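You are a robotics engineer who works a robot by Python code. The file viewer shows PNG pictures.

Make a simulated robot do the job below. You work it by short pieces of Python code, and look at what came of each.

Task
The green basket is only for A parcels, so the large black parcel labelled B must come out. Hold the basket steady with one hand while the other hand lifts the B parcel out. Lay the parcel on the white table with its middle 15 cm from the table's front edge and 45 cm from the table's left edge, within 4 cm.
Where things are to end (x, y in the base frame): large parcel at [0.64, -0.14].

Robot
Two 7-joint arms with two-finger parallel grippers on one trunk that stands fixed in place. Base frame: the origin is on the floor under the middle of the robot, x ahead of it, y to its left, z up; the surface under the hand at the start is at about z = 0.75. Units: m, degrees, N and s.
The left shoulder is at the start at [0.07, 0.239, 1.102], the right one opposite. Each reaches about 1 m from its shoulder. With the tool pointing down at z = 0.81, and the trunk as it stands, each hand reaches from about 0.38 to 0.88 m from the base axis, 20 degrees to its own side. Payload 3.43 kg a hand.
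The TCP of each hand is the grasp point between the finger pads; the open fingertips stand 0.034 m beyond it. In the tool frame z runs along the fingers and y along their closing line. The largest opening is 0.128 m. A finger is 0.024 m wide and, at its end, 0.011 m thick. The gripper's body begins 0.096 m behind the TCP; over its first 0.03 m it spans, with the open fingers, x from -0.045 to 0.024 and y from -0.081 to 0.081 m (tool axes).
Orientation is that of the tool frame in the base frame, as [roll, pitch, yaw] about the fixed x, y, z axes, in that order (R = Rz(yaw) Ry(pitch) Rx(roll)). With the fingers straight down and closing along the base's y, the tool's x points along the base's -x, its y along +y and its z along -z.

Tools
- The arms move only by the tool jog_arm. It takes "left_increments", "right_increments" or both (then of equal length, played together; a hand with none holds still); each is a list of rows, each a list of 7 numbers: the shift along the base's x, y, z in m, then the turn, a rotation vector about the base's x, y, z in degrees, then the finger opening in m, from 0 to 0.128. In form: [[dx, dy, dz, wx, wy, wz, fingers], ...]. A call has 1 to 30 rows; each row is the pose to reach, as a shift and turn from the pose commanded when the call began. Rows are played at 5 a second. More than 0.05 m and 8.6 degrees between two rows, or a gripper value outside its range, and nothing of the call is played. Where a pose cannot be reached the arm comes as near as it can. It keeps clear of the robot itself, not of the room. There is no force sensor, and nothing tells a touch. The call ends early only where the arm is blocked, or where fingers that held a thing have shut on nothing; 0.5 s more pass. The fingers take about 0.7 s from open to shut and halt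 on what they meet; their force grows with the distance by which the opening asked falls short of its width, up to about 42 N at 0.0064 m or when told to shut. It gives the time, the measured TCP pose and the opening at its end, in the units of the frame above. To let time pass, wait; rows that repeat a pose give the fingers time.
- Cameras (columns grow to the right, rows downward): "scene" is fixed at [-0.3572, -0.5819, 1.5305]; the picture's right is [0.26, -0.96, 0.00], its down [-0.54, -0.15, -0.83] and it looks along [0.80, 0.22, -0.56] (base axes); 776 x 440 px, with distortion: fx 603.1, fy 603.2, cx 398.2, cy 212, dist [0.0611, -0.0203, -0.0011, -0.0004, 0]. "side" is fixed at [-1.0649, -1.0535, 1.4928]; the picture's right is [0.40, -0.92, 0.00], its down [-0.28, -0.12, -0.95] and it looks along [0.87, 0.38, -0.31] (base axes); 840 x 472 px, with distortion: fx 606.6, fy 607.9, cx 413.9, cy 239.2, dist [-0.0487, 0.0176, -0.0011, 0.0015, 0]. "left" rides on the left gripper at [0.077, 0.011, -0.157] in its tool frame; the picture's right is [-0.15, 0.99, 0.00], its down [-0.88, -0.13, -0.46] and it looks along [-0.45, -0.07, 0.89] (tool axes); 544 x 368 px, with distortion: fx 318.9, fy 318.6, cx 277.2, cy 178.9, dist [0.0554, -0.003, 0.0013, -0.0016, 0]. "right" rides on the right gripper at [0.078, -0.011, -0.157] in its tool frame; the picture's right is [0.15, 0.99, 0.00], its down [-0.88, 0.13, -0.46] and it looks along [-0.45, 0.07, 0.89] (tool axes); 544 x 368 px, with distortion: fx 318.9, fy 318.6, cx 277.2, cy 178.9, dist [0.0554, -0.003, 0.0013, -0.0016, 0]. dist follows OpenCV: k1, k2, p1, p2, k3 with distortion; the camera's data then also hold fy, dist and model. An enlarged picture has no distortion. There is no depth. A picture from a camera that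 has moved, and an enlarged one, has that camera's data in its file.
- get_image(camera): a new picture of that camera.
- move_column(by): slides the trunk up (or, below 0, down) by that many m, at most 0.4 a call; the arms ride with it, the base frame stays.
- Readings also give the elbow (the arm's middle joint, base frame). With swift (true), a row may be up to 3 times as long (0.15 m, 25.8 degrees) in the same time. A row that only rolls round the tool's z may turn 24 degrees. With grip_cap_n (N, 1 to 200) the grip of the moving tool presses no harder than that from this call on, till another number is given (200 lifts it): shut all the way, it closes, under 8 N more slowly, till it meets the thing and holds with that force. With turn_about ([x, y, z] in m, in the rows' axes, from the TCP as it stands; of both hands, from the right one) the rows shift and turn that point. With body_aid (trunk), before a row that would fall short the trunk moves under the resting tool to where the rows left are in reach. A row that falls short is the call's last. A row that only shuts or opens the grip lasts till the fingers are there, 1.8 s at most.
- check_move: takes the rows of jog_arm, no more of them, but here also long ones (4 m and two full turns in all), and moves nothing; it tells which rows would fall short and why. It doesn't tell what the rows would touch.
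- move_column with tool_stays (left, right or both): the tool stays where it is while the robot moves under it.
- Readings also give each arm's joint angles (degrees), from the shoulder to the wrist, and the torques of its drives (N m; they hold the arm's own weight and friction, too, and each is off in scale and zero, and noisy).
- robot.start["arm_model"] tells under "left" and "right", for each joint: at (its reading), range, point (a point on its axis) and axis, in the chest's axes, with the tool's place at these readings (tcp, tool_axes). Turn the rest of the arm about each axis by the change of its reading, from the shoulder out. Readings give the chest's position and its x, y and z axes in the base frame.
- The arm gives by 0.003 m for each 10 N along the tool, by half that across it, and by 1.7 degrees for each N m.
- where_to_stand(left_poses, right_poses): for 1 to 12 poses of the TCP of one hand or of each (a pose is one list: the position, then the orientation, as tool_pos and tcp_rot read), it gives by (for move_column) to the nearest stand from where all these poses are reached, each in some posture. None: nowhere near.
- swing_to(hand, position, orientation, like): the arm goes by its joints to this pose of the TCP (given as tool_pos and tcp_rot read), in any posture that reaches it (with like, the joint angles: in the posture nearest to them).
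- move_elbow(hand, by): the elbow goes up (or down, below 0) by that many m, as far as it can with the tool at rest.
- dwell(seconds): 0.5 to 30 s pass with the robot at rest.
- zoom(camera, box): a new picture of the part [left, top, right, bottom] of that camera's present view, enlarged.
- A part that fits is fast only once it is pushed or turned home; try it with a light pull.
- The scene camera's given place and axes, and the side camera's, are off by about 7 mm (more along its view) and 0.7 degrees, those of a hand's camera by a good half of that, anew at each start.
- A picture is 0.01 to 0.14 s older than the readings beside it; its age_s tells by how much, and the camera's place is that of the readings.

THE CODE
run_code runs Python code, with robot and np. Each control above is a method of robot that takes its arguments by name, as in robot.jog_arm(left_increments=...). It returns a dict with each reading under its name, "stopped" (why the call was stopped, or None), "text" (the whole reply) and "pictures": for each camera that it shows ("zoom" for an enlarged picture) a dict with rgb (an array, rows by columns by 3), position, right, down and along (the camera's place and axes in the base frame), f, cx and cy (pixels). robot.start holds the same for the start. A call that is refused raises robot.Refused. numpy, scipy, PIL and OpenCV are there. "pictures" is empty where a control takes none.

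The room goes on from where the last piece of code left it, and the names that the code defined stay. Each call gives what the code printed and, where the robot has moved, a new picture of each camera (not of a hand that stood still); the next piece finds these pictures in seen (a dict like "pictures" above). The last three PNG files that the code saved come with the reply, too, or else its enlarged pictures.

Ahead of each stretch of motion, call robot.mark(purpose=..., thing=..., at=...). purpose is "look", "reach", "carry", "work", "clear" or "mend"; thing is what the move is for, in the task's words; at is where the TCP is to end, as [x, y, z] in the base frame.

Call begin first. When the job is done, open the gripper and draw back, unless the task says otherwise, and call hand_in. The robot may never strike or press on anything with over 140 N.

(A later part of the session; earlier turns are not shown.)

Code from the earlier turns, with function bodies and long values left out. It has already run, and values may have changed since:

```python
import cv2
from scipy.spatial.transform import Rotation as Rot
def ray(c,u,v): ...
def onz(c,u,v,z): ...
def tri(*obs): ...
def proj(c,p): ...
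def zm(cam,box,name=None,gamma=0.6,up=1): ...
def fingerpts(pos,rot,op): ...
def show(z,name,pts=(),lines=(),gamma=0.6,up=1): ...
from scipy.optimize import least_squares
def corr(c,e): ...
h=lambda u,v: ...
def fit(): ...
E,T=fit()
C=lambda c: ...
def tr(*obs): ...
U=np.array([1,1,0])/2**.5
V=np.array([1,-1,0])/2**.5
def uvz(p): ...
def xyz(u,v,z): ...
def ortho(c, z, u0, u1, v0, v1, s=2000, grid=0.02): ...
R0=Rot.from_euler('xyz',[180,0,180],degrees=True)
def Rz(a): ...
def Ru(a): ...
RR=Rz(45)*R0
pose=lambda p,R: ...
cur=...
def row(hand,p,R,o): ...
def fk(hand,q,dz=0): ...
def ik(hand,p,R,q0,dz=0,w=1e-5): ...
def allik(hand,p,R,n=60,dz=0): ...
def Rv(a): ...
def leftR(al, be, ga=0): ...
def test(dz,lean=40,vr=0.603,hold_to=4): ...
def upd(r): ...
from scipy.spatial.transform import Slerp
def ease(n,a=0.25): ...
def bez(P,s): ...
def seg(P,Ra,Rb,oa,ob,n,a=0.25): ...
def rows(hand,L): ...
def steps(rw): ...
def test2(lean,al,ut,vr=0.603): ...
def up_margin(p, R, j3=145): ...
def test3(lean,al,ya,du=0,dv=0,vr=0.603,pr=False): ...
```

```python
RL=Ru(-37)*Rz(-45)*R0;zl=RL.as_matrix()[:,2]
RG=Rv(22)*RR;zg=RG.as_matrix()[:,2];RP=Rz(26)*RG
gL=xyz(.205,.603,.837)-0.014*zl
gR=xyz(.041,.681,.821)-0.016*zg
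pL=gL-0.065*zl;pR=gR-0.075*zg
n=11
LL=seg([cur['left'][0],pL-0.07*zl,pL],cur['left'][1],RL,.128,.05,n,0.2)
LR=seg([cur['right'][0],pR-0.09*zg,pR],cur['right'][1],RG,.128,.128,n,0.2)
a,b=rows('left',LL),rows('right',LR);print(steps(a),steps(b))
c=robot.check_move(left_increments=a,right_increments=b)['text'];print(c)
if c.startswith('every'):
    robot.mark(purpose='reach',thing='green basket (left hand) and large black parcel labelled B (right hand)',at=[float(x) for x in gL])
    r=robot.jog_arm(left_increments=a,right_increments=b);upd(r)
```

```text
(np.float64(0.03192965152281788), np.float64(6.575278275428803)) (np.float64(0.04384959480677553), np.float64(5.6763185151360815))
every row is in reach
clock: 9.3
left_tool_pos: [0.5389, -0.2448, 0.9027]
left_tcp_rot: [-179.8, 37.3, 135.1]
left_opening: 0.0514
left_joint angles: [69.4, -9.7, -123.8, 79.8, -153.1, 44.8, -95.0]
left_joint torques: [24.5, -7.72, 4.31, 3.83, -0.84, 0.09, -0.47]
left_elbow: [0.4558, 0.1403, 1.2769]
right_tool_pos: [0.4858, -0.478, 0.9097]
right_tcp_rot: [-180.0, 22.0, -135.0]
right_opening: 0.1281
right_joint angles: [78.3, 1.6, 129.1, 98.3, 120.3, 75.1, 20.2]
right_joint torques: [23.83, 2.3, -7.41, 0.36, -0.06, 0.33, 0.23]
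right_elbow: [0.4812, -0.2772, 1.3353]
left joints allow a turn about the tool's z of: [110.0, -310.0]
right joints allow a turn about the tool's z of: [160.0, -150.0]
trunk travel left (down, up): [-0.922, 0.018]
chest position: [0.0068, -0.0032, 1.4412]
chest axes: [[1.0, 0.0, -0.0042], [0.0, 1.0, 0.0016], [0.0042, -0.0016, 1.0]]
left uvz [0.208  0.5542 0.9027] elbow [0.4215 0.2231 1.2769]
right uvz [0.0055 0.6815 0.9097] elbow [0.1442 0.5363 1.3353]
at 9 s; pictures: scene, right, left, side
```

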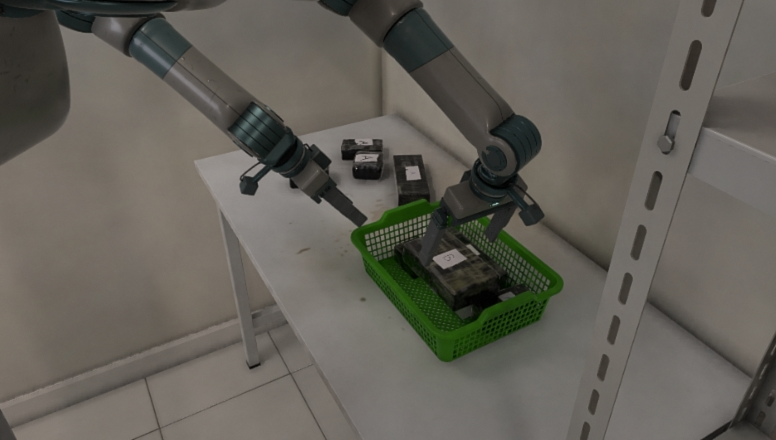

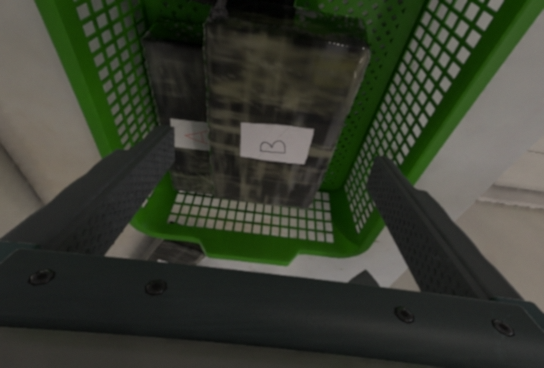

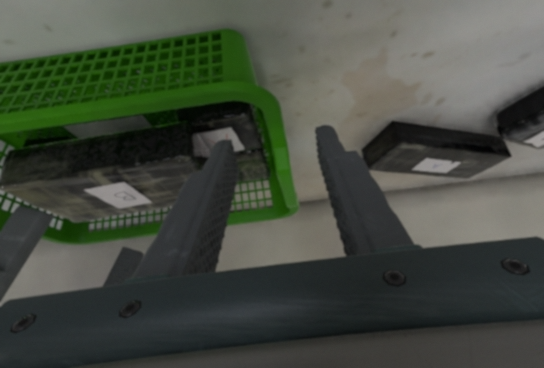

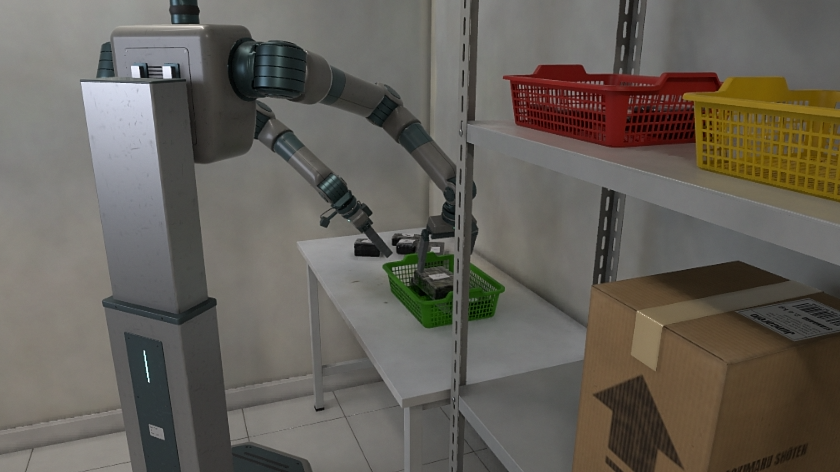

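```python
print(uvz(pL),uvz(pR))
def ZZ(cam,box):
    z=zm(cam,box);z['cam']=cam;return z
YL=ZZ('left',[0,10,360,254]);YR=ZZ('right',[80,0,480,270]);YS=ZZ('scene',[320,170,540,330])
rim=[xyz(u,v,.841) for u,v in [(-.128,.549),(.212,.549),(.212,.821),(-.128,.821),(-.128,.549)]]
rim2=[xyz(u,v,.841) for u,v in [(-.114,.563),(.198,.563),(.198,.807),(-.114,.807),(-.114,.563)]]
par=[xyz(u,v,z) for u,v,z in [(-.046,.631,.842),(.128,.631,.837),(.128,.731,.837),(-.046,.731,.842),(-.046,.631,.842)]]
pts=[T[k] for k in ('lL','lT','lB','lR')]
fp=fingerpts(r['left_tool_pos'],r['left_tcp_rot'],r['left_opening'])+fingerpts(r['right_tool_pos'],r['right_tcp_rot'],r['right_opening'])
for z,nm in ((YL,'a.png'),(YR,'b.png'),(YS,'c.png')): show(C(z),nm,pts+fp,[rim,rim2,par],up=2 if z is not YS else 1.5)
```

```text
[0.205  0.5555 0.9001] [0.0069 0.681  0.9054]
at 9 s; pictures: a.png, b.png, c.png
```

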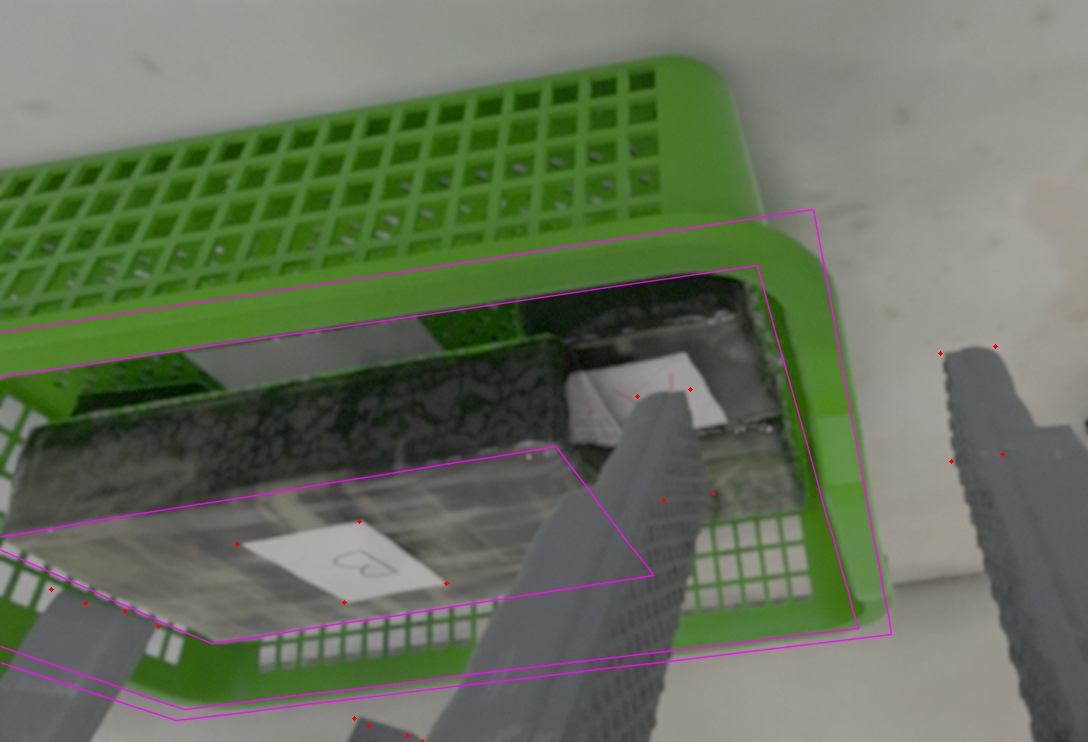

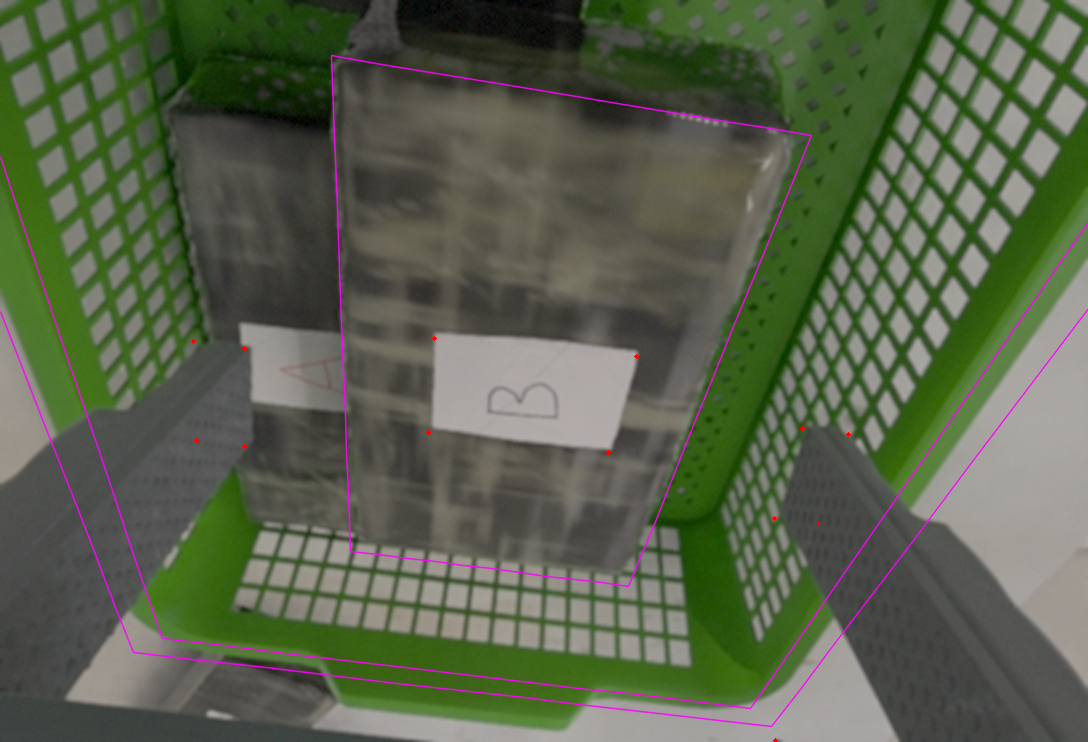

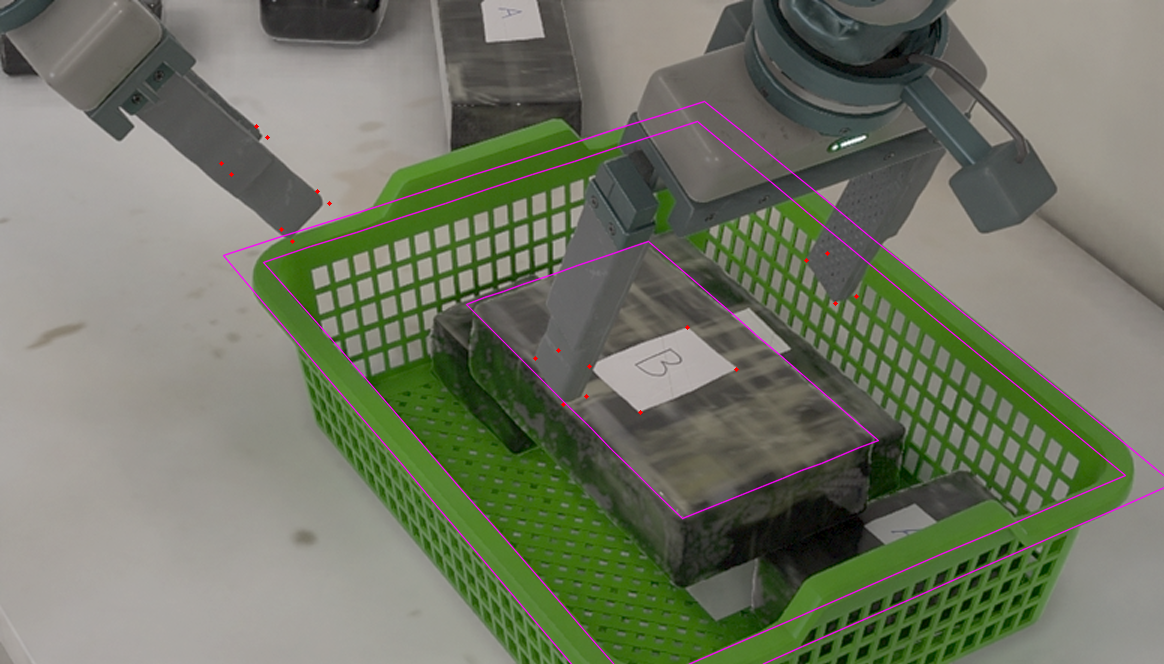

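```python
gL=xyz(.2045,.604,.837)-0.014*zl
gR=xyz(.041,.6825,.8215)-0.016*zg
n=4
LL=seg([cur['left'][0],gL],cur['left'][1],RL,.05,.04,n,0.35)+[(gL,RL,0.0)]
LR=seg([cur['right'][0],gR],cur['right'][1],RG,.128,.128,n+1,0.35)
a,b=rows('left',LL),rows('right',LR);print(steps(a),steps(b))
c=robot.check_move(left_increments=a,right_increments=b)['text'];print(c)
if c.startswith('every'):
    robot.mark(purpose='reach',thing='green basket (left hand) and large black parcel labelled B (right hand)',at=[float(x) for x in gL])
    r=robot.jog_arm(left_increments=a,right_increments=b,grip_cap_n=16);upd(r)
    print(uvz(gL),uvz(gR))
    YL=ZZ('left',[0,10,420,294]);YR=ZZ('right',[40,0,520,324]);YS=ZZ('scene',[320,170,570,370])
    for z,nm in ((YL,'a.png'),(YR,'b.png'),(YS,'c.png')): show(C(z),nm,pts,[rim,rim2,par],up=1.5)
```

```text
(np.float64(0.024867395882641932), np.float64(0.12346399995707216)) (np.float64(0.024331290903371036), np.float64(6.520621919627714e-15))
every row is in reach
clock: 11.6
left_tool_pos: [0.5655, -0.2758, 0.8467]
left_tcp_rot: [-179.8, 36.8, 135.2]
left_opening: 0.0169
left_joint angles: [60.7, -14.9, -121.6, 59.8, -149.4, 36.4, -106.5]
left_joint torques: [23.02, -11.87, 2.91, 3.57, -0.88, -0.34, -0.9]
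left_elbow: [0.4165, 0.0988, 1.2249]
right_tool_pos: [0.5076, -0.4557, 0.8356]
right_tcp_rot: [-180.0, 22.0, -135.0]
right_opening: 0.1281
right_joint angles: [69.0, -1.4, 128.2, 87.4, 127.3, 72.2, 27.4]
right_joint torques: [23.46, 2.94, -6.92, 0.5, 0.06, 0.3, 0.21]
right_elbow: [0.4623, -0.2562, 1.2699]
left joints allow a turn about the tool's z of: [50.0, -320.0]
right joints allow a turn about the tool's z of: [150.0, -230.0]
trunk travel left (down, up): [-0.922, 0.018]
chest position: [0.0068, -0.0029, 1.4408]
chest axes: [[1.0, 0.0001, -0.0042], [-0.0001, 1.0, 0.0014], [0.0042, -0.0014, 1.0]]
left uvz [0.2048 0.5949 0.8467] elbow [0.3644 0.2246 1.2249]
right uvz [0.0367 0.6812 0.8356] elbow [0.1457 0.5081 1.2699]
[0.2045 0.5956 0.8482] [0.035  0.6825 0.8363]
at 12 s; pictures: scene, right, left, side, a.png, b.png, c.png
```

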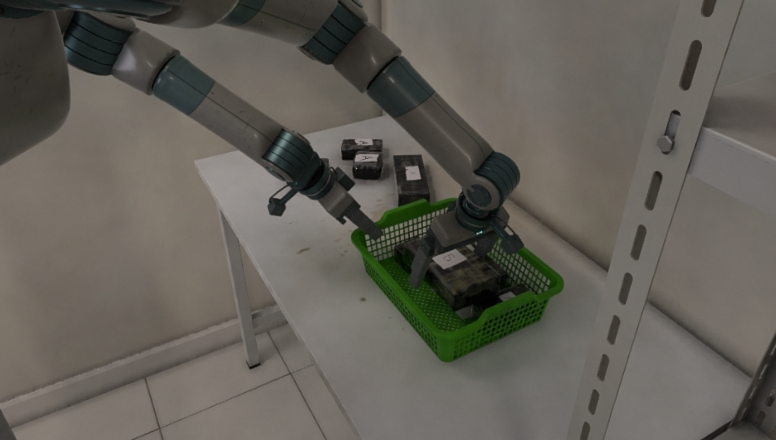

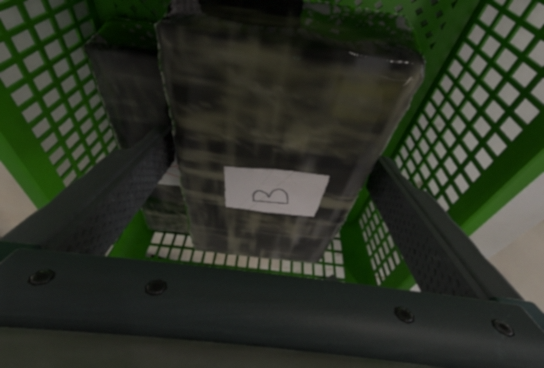

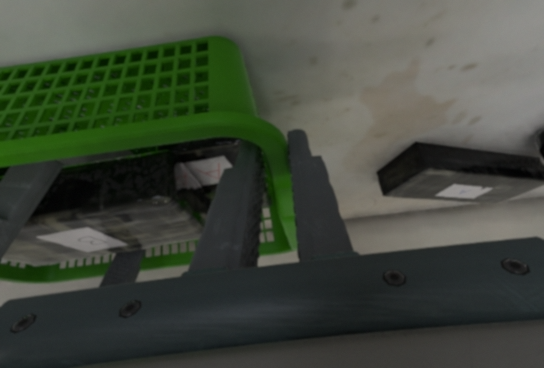

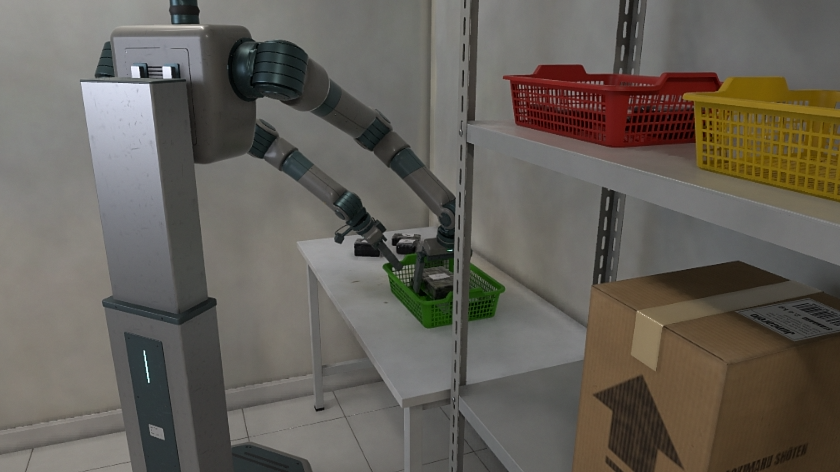

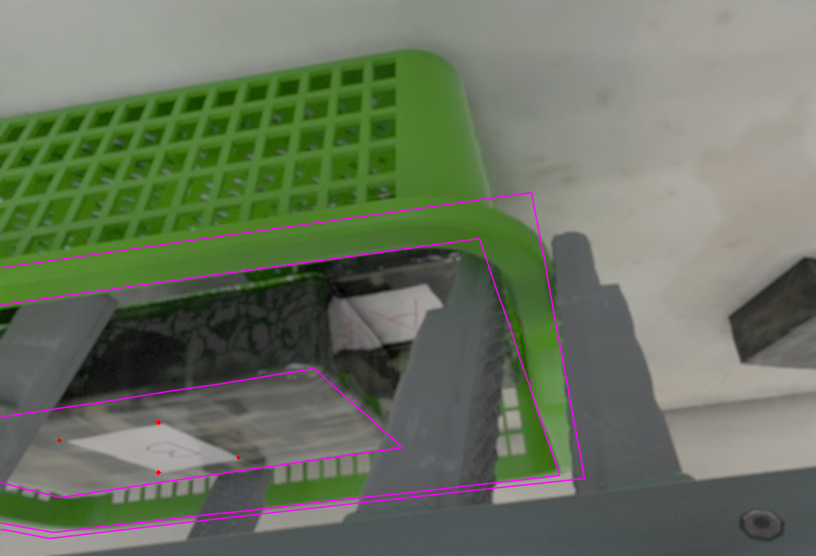

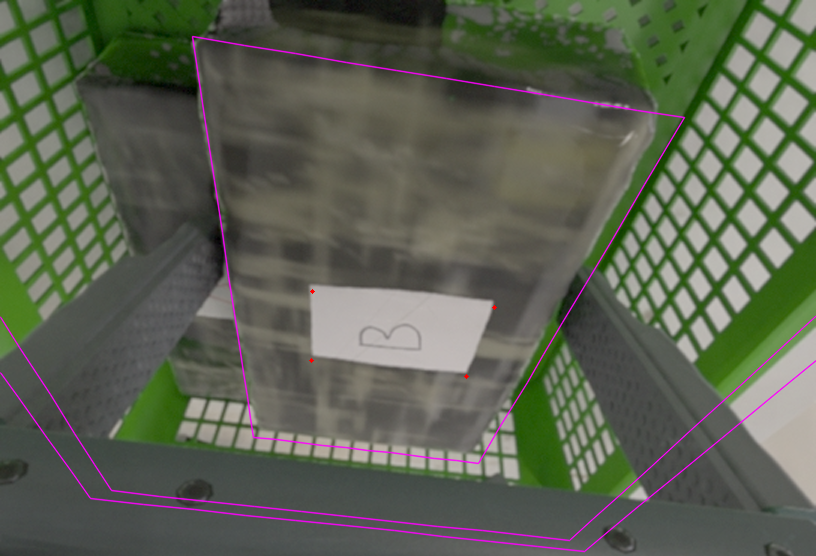

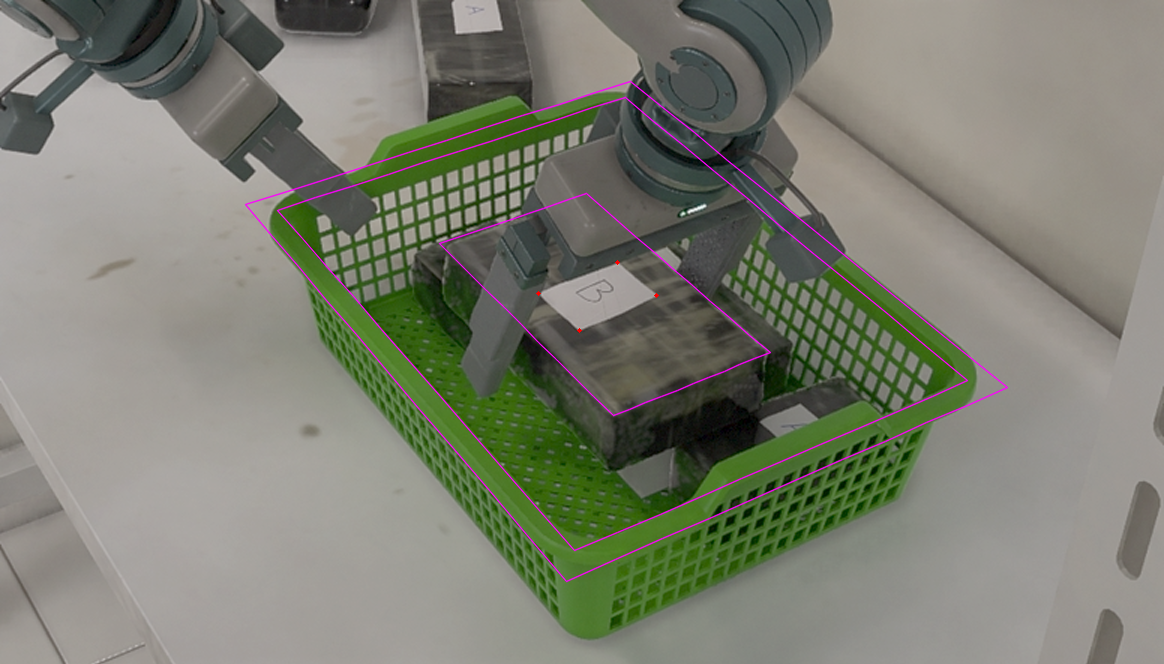

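```python
robot.mark(purpose='reach',thing='large black parcel labelled B',at=[float(x) for x in gR])
r=robot.jog_arm(right_increments=[[0,0,0,0,0,0,0]],grip_cap_n=30);upd(r)
grasp_pose=cur['right']
if 0.085<r['right_opening']<0.11:
    top=xyz(.055,.688,.945)
    LR=seg([cur['right'][0],cur['right'][0]+[0,0,.08],top],RG,RG,0,0,6,0.3)
    b=rows('right',LR);print(steps(b))
    c=robot.check_move(right_increments=b)['text'];print(c)
    if c.startswith('every'):
        robot.mark(purpose='carry',thing='large black parcel labelled B',at=[float(x) for x in top])
        r=robot.jog_arm(right_increments=b);upd(r)
        YS=ZZ('scene',[320,150,570,350]);YD=ZZ('side',[340,205,520,335]);YR=ZZ('right',[40,0,520,324])
        for z,nm in ((YS,'a.png'),(YD,'b.png')): show(C(z),nm,up=1.3)
        GL=robot.get_image(camera='left')['pictures']['left'];GL['cam']='left';show(GL,'c.png',up=2)
```

```text
clock: 13.2
left_tool_pos: [0.5655, -0.276, 0.8467]
left_tcp_rot: [-180.0, 36.8, 135.2]
left_opening: 0.0169
left_joint angles: [60.7, -15.0, -121.6, 59.7, -149.3, 36.5, -106.5]
left_joint torques: [22.02, -12.54, 2.86, 4.46, -0.77, -0.65, -0.83]
left_elbow: [0.4165, 0.0988, 1.2249]
right_tool_pos: [0.5073, -0.4562, 0.8357]
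right_tcp_rot: [179.8, 21.9, -135.1]
right_opening: 0.1038
right_joint angles: [69.0, -1.3, 128.1, 87.2, 127.0, 72.2, 27.7]
right_joint torques: [24.19, 2.25, -6.72, -0.29, 0.14, 0.2, 0.23]
right_elbow: [0.4602, -0.2575, 1.2696]
right joints allow a turn about the tool's z of: [150.0, -230.0]
trunk travel left (down, up): [-0.922, 0.018]
chest position: [0.0065, -0.0029, 1.4408]
chest axes: [[1.0, 0.0, -0.004], [0.0, 1.0, 0.0014], [0.004, -0.0014, 1.0]]
left uvz [0.2047 0.595  0.8467] elbow [0.3644 0.2246 1.2249]
right uvz [0.0361 0.6813 0.8357] elbow [0.1433 0.5075 1.2696]
(np.float64(0.02677629912240339), np.float64(0.21224533790307967))
every row is in reach
clock: 15.7
left_tool_pos: [0.5641, -0.2771, 0.8463]
left_tcp_rot: [-179.8, 36.9, 135.3]
left_opening: 0.0169
left_joint angles: [60.7, -14.9, -121.5, 59.8, -149.6, 36.5, -106.4]
left_joint torques: [22.08, -10.56, 2.71, 3.35, -0.65, 0.19, -0.83]
left_elbow: [0.4165, 0.0988, 1.2249]
right_tool_pos: [0.5272, -0.4462, 0.9451]
right_tcp_rot: [-179.7, 22.2, -134.8]
right_opening: 0.1038
right_joint angles: [80.0, -5.7, 123.4, 100.1, 120.6, 77.8, 27.8]
right_joint torques: [26.26, 1.05, -8.32, 0.38, 0.28, 0.45, 0.22]
right_elbow: [0.4913, -0.2231, 1.3479]
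right joints allow a turn about the tool's z of: [150.0, -240.0]
trunk travel left (down, up): [-0.922, 0.018]
chest position: [0.0072, -0.0035, 1.4408]
chest axes: [[1.0, 0.0, -0.0045], [0.0, 1.0, 0.0018], [0.0045, -0.0018, 1.0]]
left uvz [0.2029 0.5948 0.8463] elbow [0.3644 0.2246 1.2249]
right uvz [0.0573 0.6883 0.9451] elbow [0.1896 0.5052 1.3479]
at 16 s; pictures: scene, right, side, a.png, b.png, c.png
```

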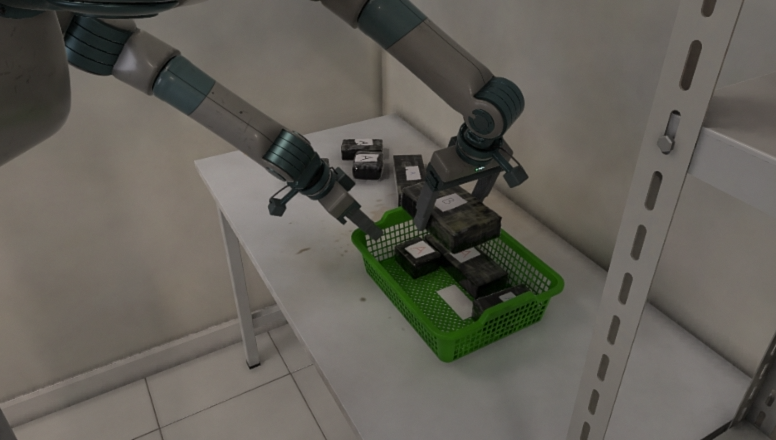

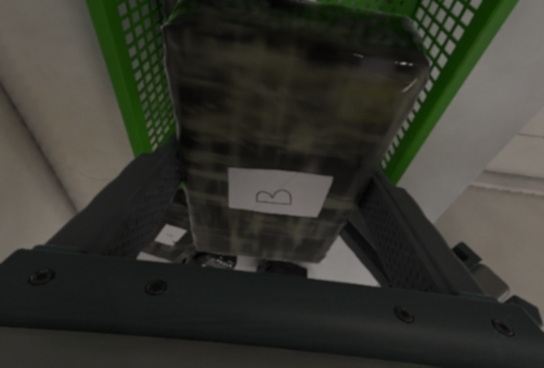

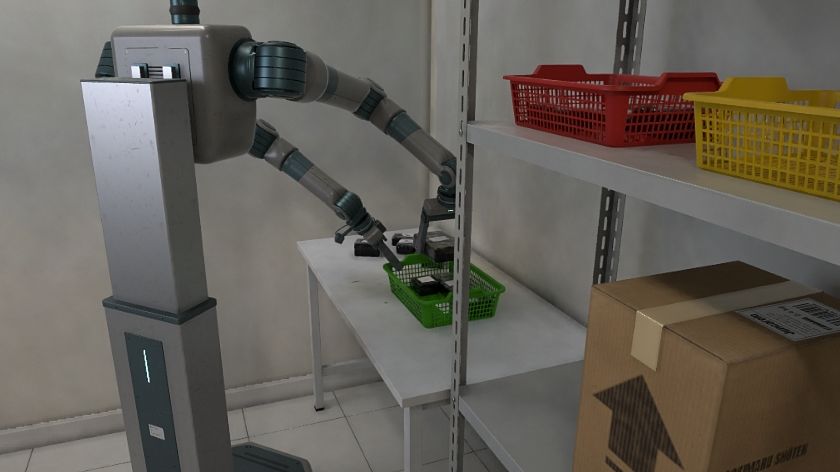

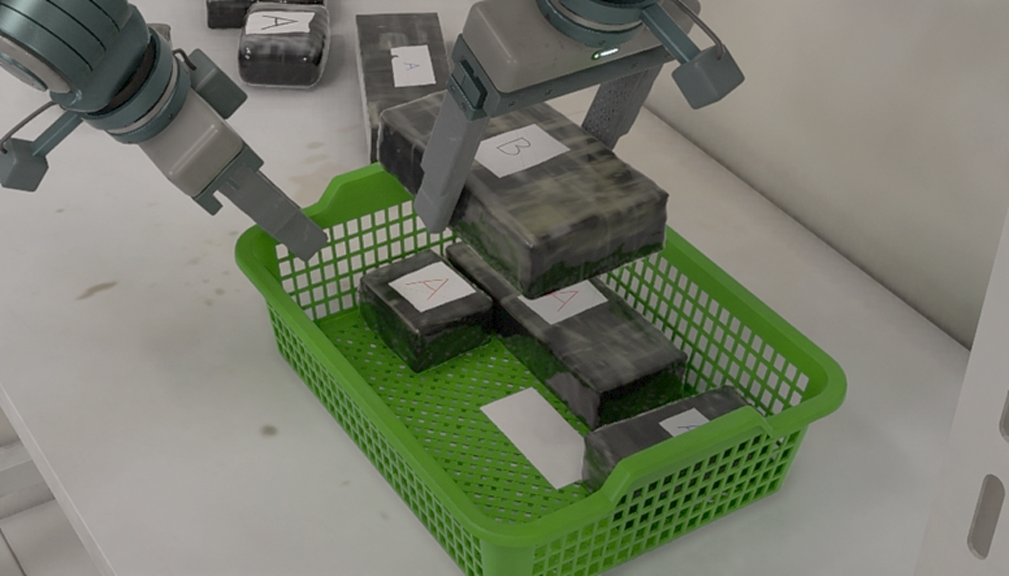

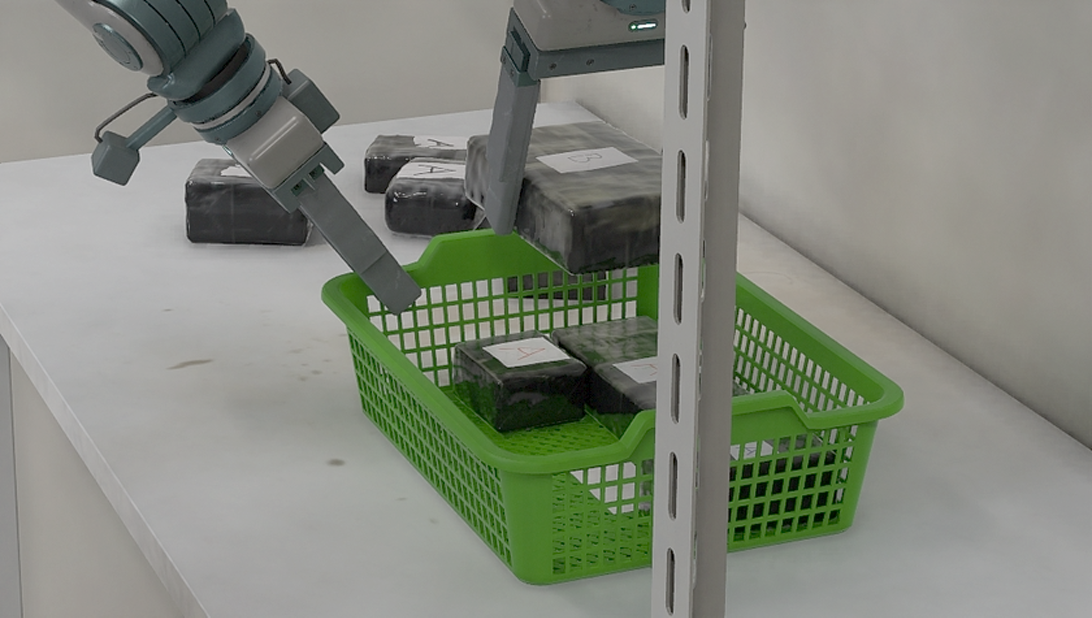

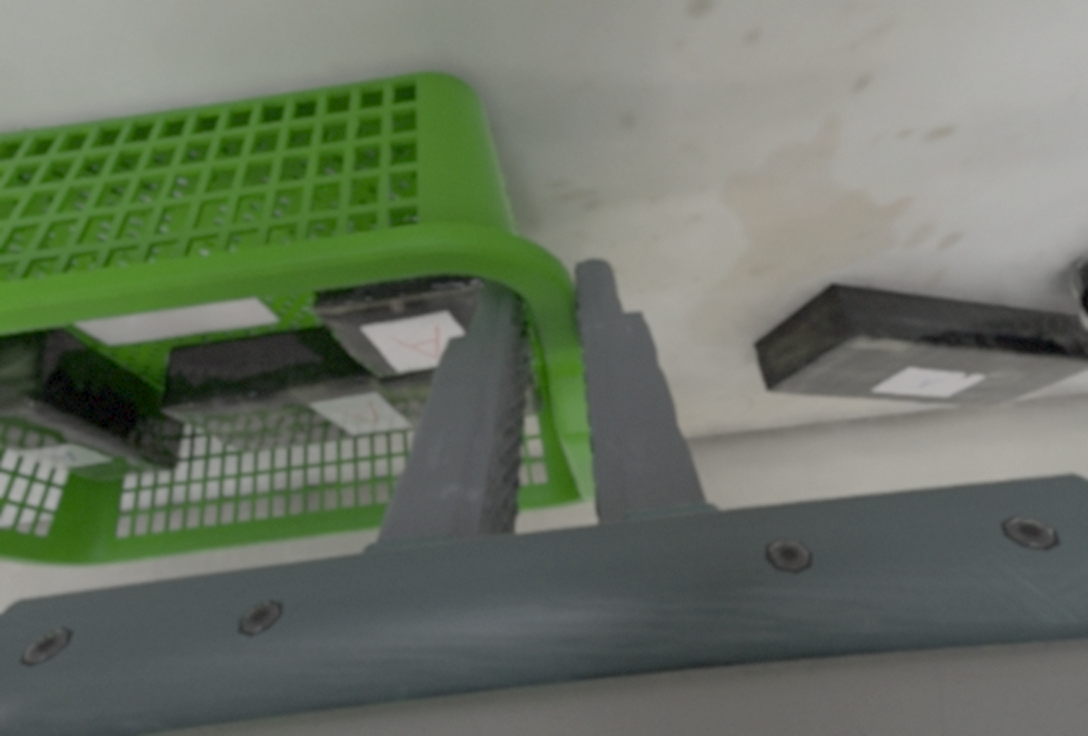

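```python
k=lambda u,v:(u/1.3,v/1.3)
for nm,p,q in [('near top',(529,243),(574,212)),('near bot',(527,298),(573,274)),('left top',(381,113),(470,139)),('left bot',(379,160),(466,196)),('box',(246,97),(339,115))]:
    x,e=tr((YS,*k(*p)),(YD,*k(*q)));print(nm,uvz(x),e)
def onv(c,u,v,vv):
    o,d=ray(C(c),u,v);return uvz(o+d*(vv-o@V)/(d@V))
print('bottom edge on front face',onv(YS,*k(527,298),.638),onv(YS,*k(379,160),.638),onv(YD,*k(573,274),.638),onv(YD,*k(466,196),.638),onv(YS,*k(663,249),.739))
over=xyz(.31,.69,.942)
L1=seg([cur['right'][0],xyz(.18,.70,.95),over],RG,RG,0,0,8,0.25)
b=rows('right',L1);print(steps(b),robot.check_move(right_increments=b)['text'])
```

```text
near top [-0.0176  0.643   0.946 ] [0.0007, 0.0007]
near bot [-0.0197  0.6423  0.9081] [0.0003, 0.0003]
left top [0.1467 0.6419 0.944 ] [0.0007, 0.0007]
left bot [0.1518 0.6425 0.9044] [0.0006, 0.0006]
box [0.1864 0.5669 0.9573] [0.0007, 0.0007]
bottom edge on front face [-0.025   0.638   0.9131] [0.1432 0.638  0.9112] [-0.0302  0.638   0.9123] [0.1419 0.638  0.9077] [-0.0216  0.739   0.9089]
(np.float64(0.04219303379997406), np.float64(0.35334523493519926)) every row is in reach
at 16 s; pictures: scene, side
```

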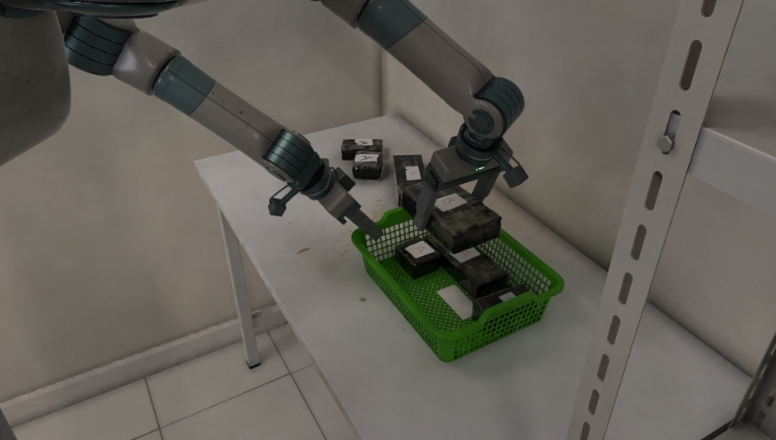

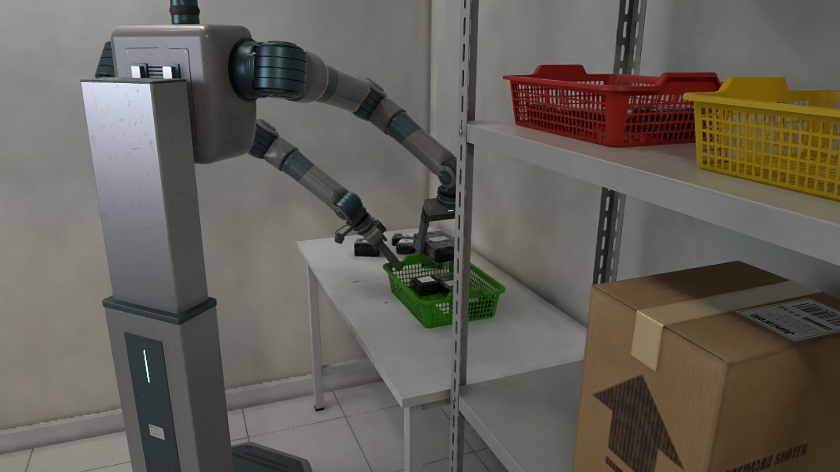

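```python
RP=Rz(26)*Rv(23.2)*RR
place=np.array([0.64,-0.14,0.7915])-Rz(26).apply(0.008*U)
print(uvz(place))
robot.mark(purpose='carry',thing='large black parcel labelled B',at=[float(x) for x in place])
r=robot.jog_arm(right_increments=b);upd(r)
RE=Ru(-20)*Rz(-35)*R0
away=xyz(.40,.31,1.0)
above=place+np.array([0,0,.02])
def plan2():
    p0,Rl=cur['left'];q0,Rr=cur['right']
    LL=[(p0,Rl,.045)]+seg([p0,p0-0.13*zl,p0-0.17*zl,away],Rl,RE,.045,.07,10,0.25)
    LR=[(q0,Rr,0)]*5+seg([q0,xyz(.35,.66,.935),above+[0,0,.10],above],Rr,RP,0,0,10,0.3)
    LL+=[LL[-1]]*(len(LR)-len(LL))
    return LL,LR
LL,LR=plan2()
a,b=rows('left',LL),rows('right',LR);print(steps(a),steps(b))
for x,y in zip(LL,LR): print(uvz(x[0]),uvz(y[0]),round(np.linalg.norm(x[0]-y[0]),3))
print(robot.check_move(left_increments=a,right_increments=b)['text'])
```

```text
[0.3464 0.5551 0.7915]
clock: 17.7
left_tool_pos: [0.5641, -0.277, 0.8463]
left_tcp_rot: [-179.8, 37.0, 135.4]
left_opening: 0.0166
left_joint angles: [60.6, -15.0, -121.5, 59.8, -149.7, 36.6, -106.3]
left_joint torques: [22.52, -10.18, 2.59, 2.93, -0.66, 0.14, -0.91]
left_elbow: [0.4153, 0.1019, 1.2252]
right_tool_pos: [0.7047, -0.2699, 0.9377]
right_tcp_rot: [-179.9, 22.1, -135.0]
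right_opening: 0.1038
right_joint angles: [82.1, -20.2, 124.6, 77.8, 114.9, 60.2, 61.0]
right_joint torques: [30.74, -0.36, -7.78, -1.68, 0.48, 0.27, 0.19]
right_elbow: [0.4761, -0.1184, 1.3674]
right joints allow a turn about the tool's z of: [110.0, -80.0]
trunk travel left (down, up): [-0.922, 0.018]
chest position: [0.0069, -0.0016, 1.4412]
chest axes: [[1.0, 0.0, -0.0049], [0.0, 1.0, 0.001], [0.0049, -0.001, 1.0]]
left uvz [0.203  0.5947 0.8463] elbow [0.3657 0.2216 1.2252]
right uvz [0.3075 0.6891 0.9377] elbow [0.2529 0.4204 1.3674]
(np.float64(0.05482869090216955), np.float64(2.6057163442300117)) (np.float64(0.030324564541614724), np.float64(3.723070852874439))
[0.203  0.5947 0.8463] [0.3075 0.6891 0.9377] 0.168
[0.203  0.5881 0.8551] [0.3075 0.6891 0.9377] 0.167
[0.2034 0.5681 0.8813] [0.3075 0.6891 0.9377] 0.169
[0.208  0.5344 0.9207] [0.3075 0.6891 0.9377] 0.185
[0.2257 0.4946 0.9534] [0.3075 0.6891 0.9377] 0.212
[0.2561 0.4536 0.9731] [0.3115 0.6861 0.9374] 0.242
[0.2922 0.4141 0.9845] [0.3215 0.6748 0.9356] 0.267
[0.3306 0.3756 0.9919] [0.3327 0.6528 0.93  ] 0.284
[0.3681 0.3398 0.9968] [0.3403 0.6256 0.9191] 0.297
[0.392  0.3174 0.9993] [0.3443 0.6    0.9033] 0.302
[0.4  0.31 1.  ] [0.346  0.5784 0.8822] 0.298
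[0.4  0.31 1.  ] [0.3464 0.5632 0.856 ] 0.296
[0.4  0.31 1.  ] [0.3464 0.5566 0.8316] 0.303
[0.4  0.31 1.  ] [0.3464 0.5551 0.8165] 0.311
[0.4  0.31 1.  ] [0.3464 0.5551 0.8115] 0.314
every row is in reach
at 18 s; pictures: scene, right, side
```

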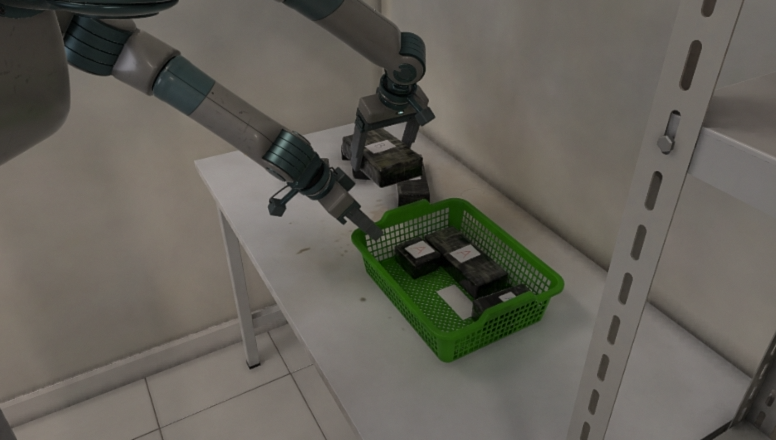

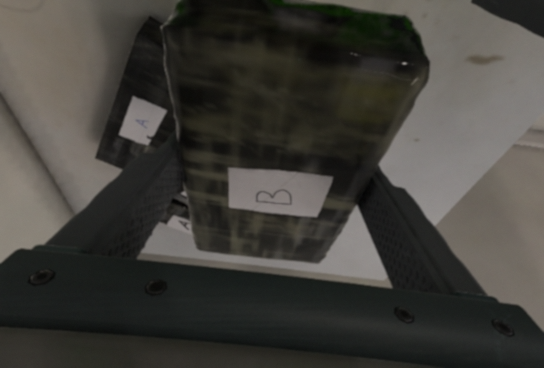

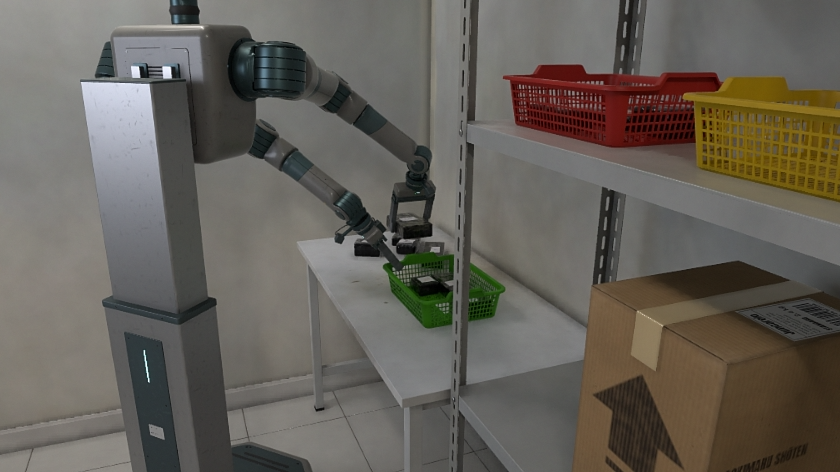

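```python
robot.mark(purpose='clear',thing='green basket',at=[float(x) for x in away])
r=robot.jog_arm(left_increments=[[0,0,0,0,0,0,.045]]);upd(r)
p0,Rl=cur['left'];q0,Rr=cur['right']
LL=seg([p0,p0-0.13*zl,p0-0.17*zl,away],Rl,RE,.045,.07,12,0.25)
LR=[(q0,Rr,0)]*4+seg([q0,xyz(.35,.66,.935),above+[0,0,.10],above],Rr,RP,0,0,10,0.3)
LL+=[LL[-1]]*(len(LR)-len(LL))
a,b=rows('left',LL),rows('right',LR);print(steps(a),steps(b))
c=robot.check_move(left_increments=a,right_increments=b)['text'];print(c)
if c.startswith('every') and r['left_opening']>0.035:
    robot.mark(purpose='carry',thing='large black parcel labelled B',at=[float(x) for x in place])
    r=robot.jog_arm(left_increments=a,right_increments=b);upd(r)
    YS=ZZ('scene',[240,140,440,280]);YD=ZZ('side',[300,200,450,310])
    for z,nm in ((YS,'a.png'),(YD,'b.png')): show(C(z),nm,up=1.3)
```

```text
clock: 18.3
left_tool_pos: [0.5644, -0.2754, 0.8465]
left_tcp_rot: [-179.7, 36.9, 135.0]
left_opening: 0.0447
left_joint angles: [60.7, -14.8, -121.6, 59.8, -149.4, 36.1, -106.7]
left_joint torques: [23.79, -11.46, 3.3, 3.18, -0.62, -0.34, -0.57]
left_elbow: [0.4161, 0.1041, 1.228]
right_tool_pos: [0.7047, -0.27, 0.9377]
right_tcp_rot: [-179.9, 22.1, -135.0]
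right_opening: 0.1038
right_joint angles: [82.2, -20.1, 124.6, 77.8, 114.9, 60.3, 60.9]
right_joint torques: [31.03, 0.0, -8.28, -1.63, 0.43, 0.24, 0.16]
right_elbow: [0.4761, -0.1184, 1.3674]
left joints allow a turn about the tool's z of: [50.0, -320.0]
trunk travel left (down, up): [-0.922, 0.018]
chest position: [0.0071, -0.0016, 1.4411]
chest axes: [[1.0, 0.0001, -0.005], [-0.0001, 1.0, 0.0011], [0.005, -0.0011, 1.0]]
left uvz [0.2044 0.5938 0.8465] elbow [0.3678 0.2206 1.228 ]
right uvz [0.3074 0.6892 0.9377] elbow [0.2529 0.4204 1.3674]
(np.float64(0.04552376582747216), np.float64(2.1825841637593273)) (np.float64(0.030336840664434213), np.float64(3.723070852874439))
every row is in reach
clock: 22.2
left_tool_pos: [0.502, 0.06, 0.9997]
left_tcp_rot: [-176.9, 19.7, 145.5]
left_opening: 0.0698
left_joint angles: [84.9, 27.0, -122.9, 120.2, -134.9, 53.5, -103.4]
left_joint torques: [23.6, -3.83, 4.34, 4.33, -0.54, 0.02, -0.48]
left_elbow: [0.4608, 0.4074, 1.3881]
right_tool_pos: [0.6379, -0.1455, 0.8121]
right_tcp_rot: [179.7, 23.0, -109.1]
right_opening: 0.1038
right_joint angles: [73.8, -21.4, 137.5, 67.7, 110.3, 50.7, 39.6]
right_joint torques: [28.35, -0.91, -4.82, -2.88, 0.27, 0.57, 0.18]
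right_elbow: [0.4541, -0.104, 1.3051]
left joints allow a turn about the tool's z of: [90.0, -350.0]
right joints allow a turn about the tool's z of: [130.0, -30.0]
trunk travel left (down, up): [-0.922, 0.018]
chest position: [0.0073, 0.0019, 1.4419]
chest axes: [[1.0, 0.0, -0.0048], [0.0, 1.0, -0.0005], [0.0048, 0.0005, 1.0]]
left uvz [0.3974 0.3125 0.9997] elbow [0.6139 0.0378 1.3881]
right uvz [0.3482 0.5539 0.8121] elbow [0.2476 0.3946 1.3051]
at 22 s; pictures: scene, right, left, side, a.png, b.png
```

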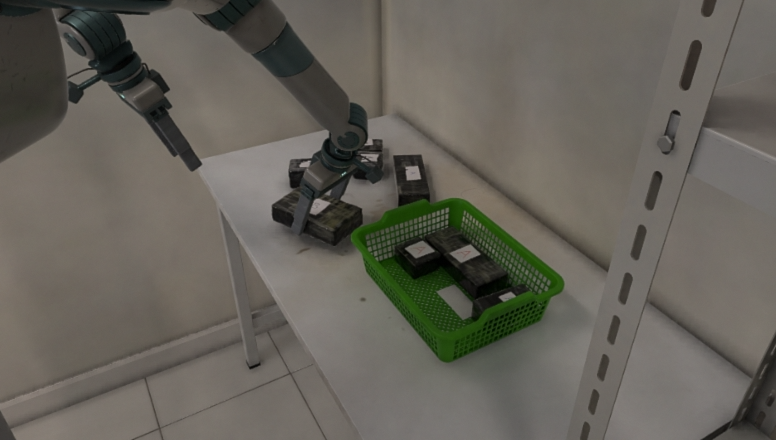

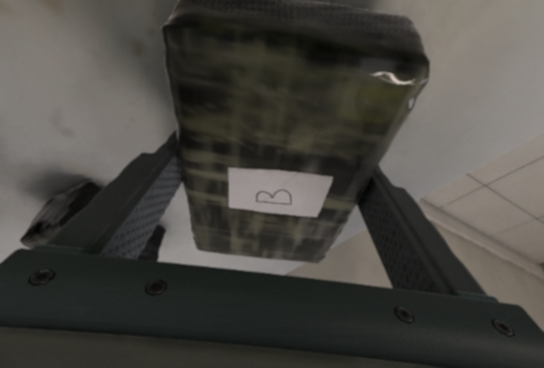

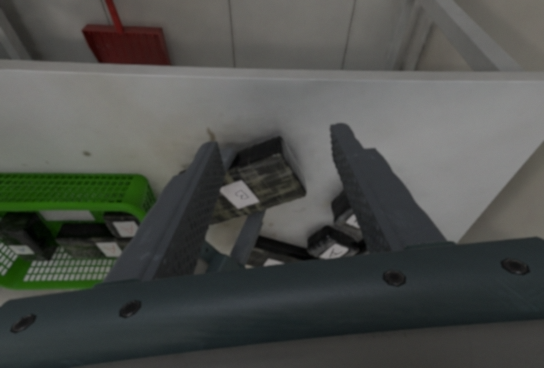

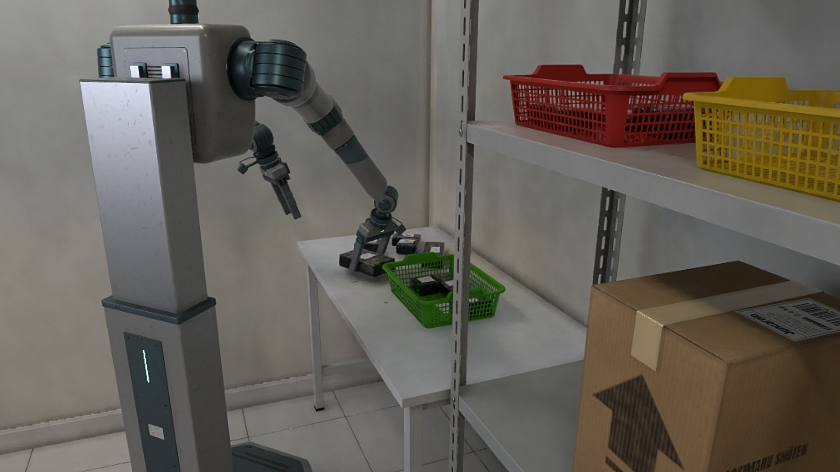

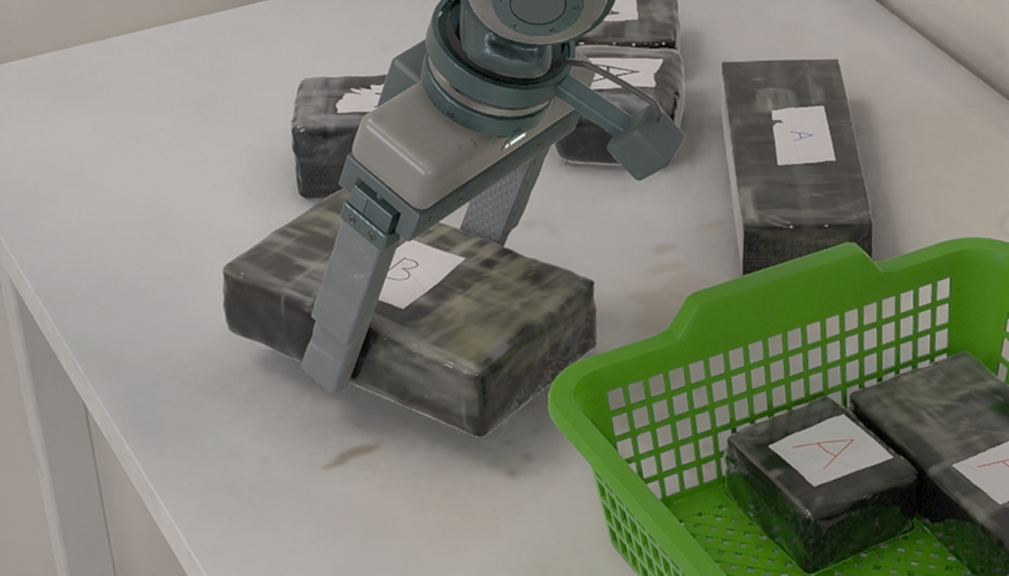

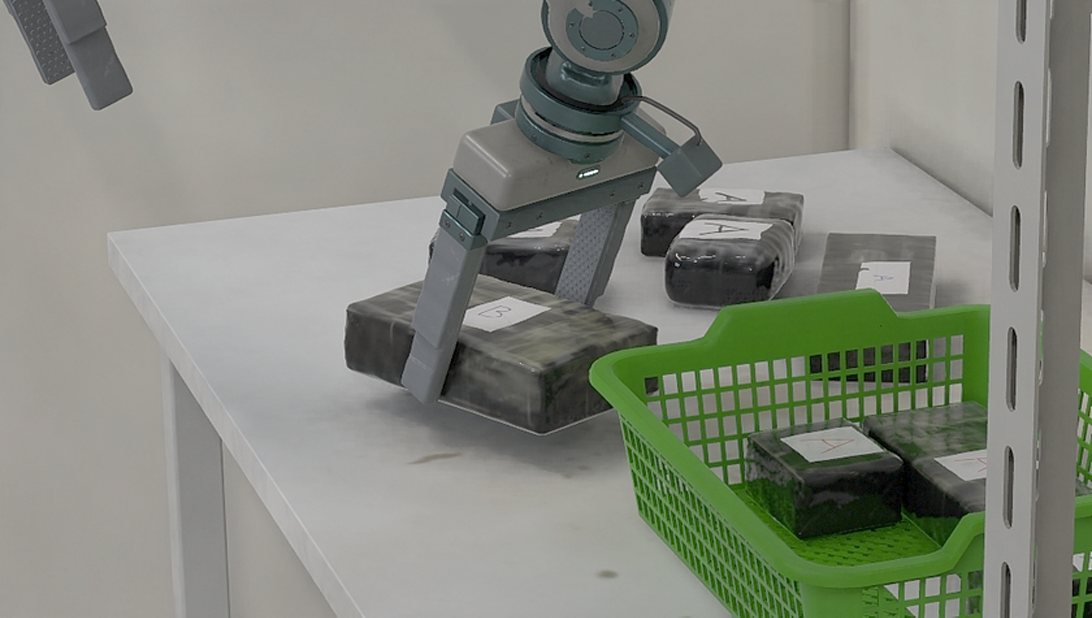

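```python
for nm,p,q in [('near top',(481,375),(541,372)),('near bot',(480,436),(543,434)),('left top',(224,268),(347,308)),('left bot',(230,330),(347,366)),('right top',(594,281),(657,326)),('smear',(352,455),(435,459)),('finger low',(335,394),(424,404))]:
    x,e=tr((YS,*k(*p)),(YD,*k(*q)));print(nm,x,uvz(x),e)
print(np.array(fingerpts(r['right_tool_pos'],r['right_tcp_rot'],r['right_opening'])))
print('corner',uvz(onz(C(YD),*k(108,234),.751)))
```

```text
near top [ 0.5631 -0.2094  0.8179] [0.2501 0.5462 0.8179] [0.0006, 0.0006]
near bot [ 0.5674 -0.2062  0.7775] [0.2554 0.547  0.7775] [0.0006, 0.0006]
left top [ 0.6208 -0.0476  0.8156] [0.4053 0.4726 0.8156] [0.0002, 0.0002]
left bot [ 0.6154 -0.0492  0.7803] [0.4004 0.4699 0.7803] [0.0002, 0.0002]
right top [ 0.6542 -0.2388  0.8201] [0.2937 0.6314 0.8201] [0.0005, 0.0005]
smear [ 0.5673 -0.1352  0.7509] [0.3055 0.4967 0.7509] [0.0002, 0.0002]
finger low [ 0.5763 -0.1244  0.7808] [0.3195 0.4955 0.7808] [0.0003, 0.0003]
[[ 0.6948 -0.1393  0.7852]
 [ 0.6875 -0.1602  0.7759]
 [ 0.7052 -0.1429  0.7852]
 [ 0.6979 -0.1638  0.7758]
 [ 0.5966 -0.1056  0.7857]
 [ 0.5894 -0.1264  0.7764]
 [ 0.5862 -0.102   0.7858]
 [ 0.579  -0.1229  0.7764]]
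corner [0.8034 0.4028 0.751 ]
at 22 s; pictures: none, as the robot has not moved
```

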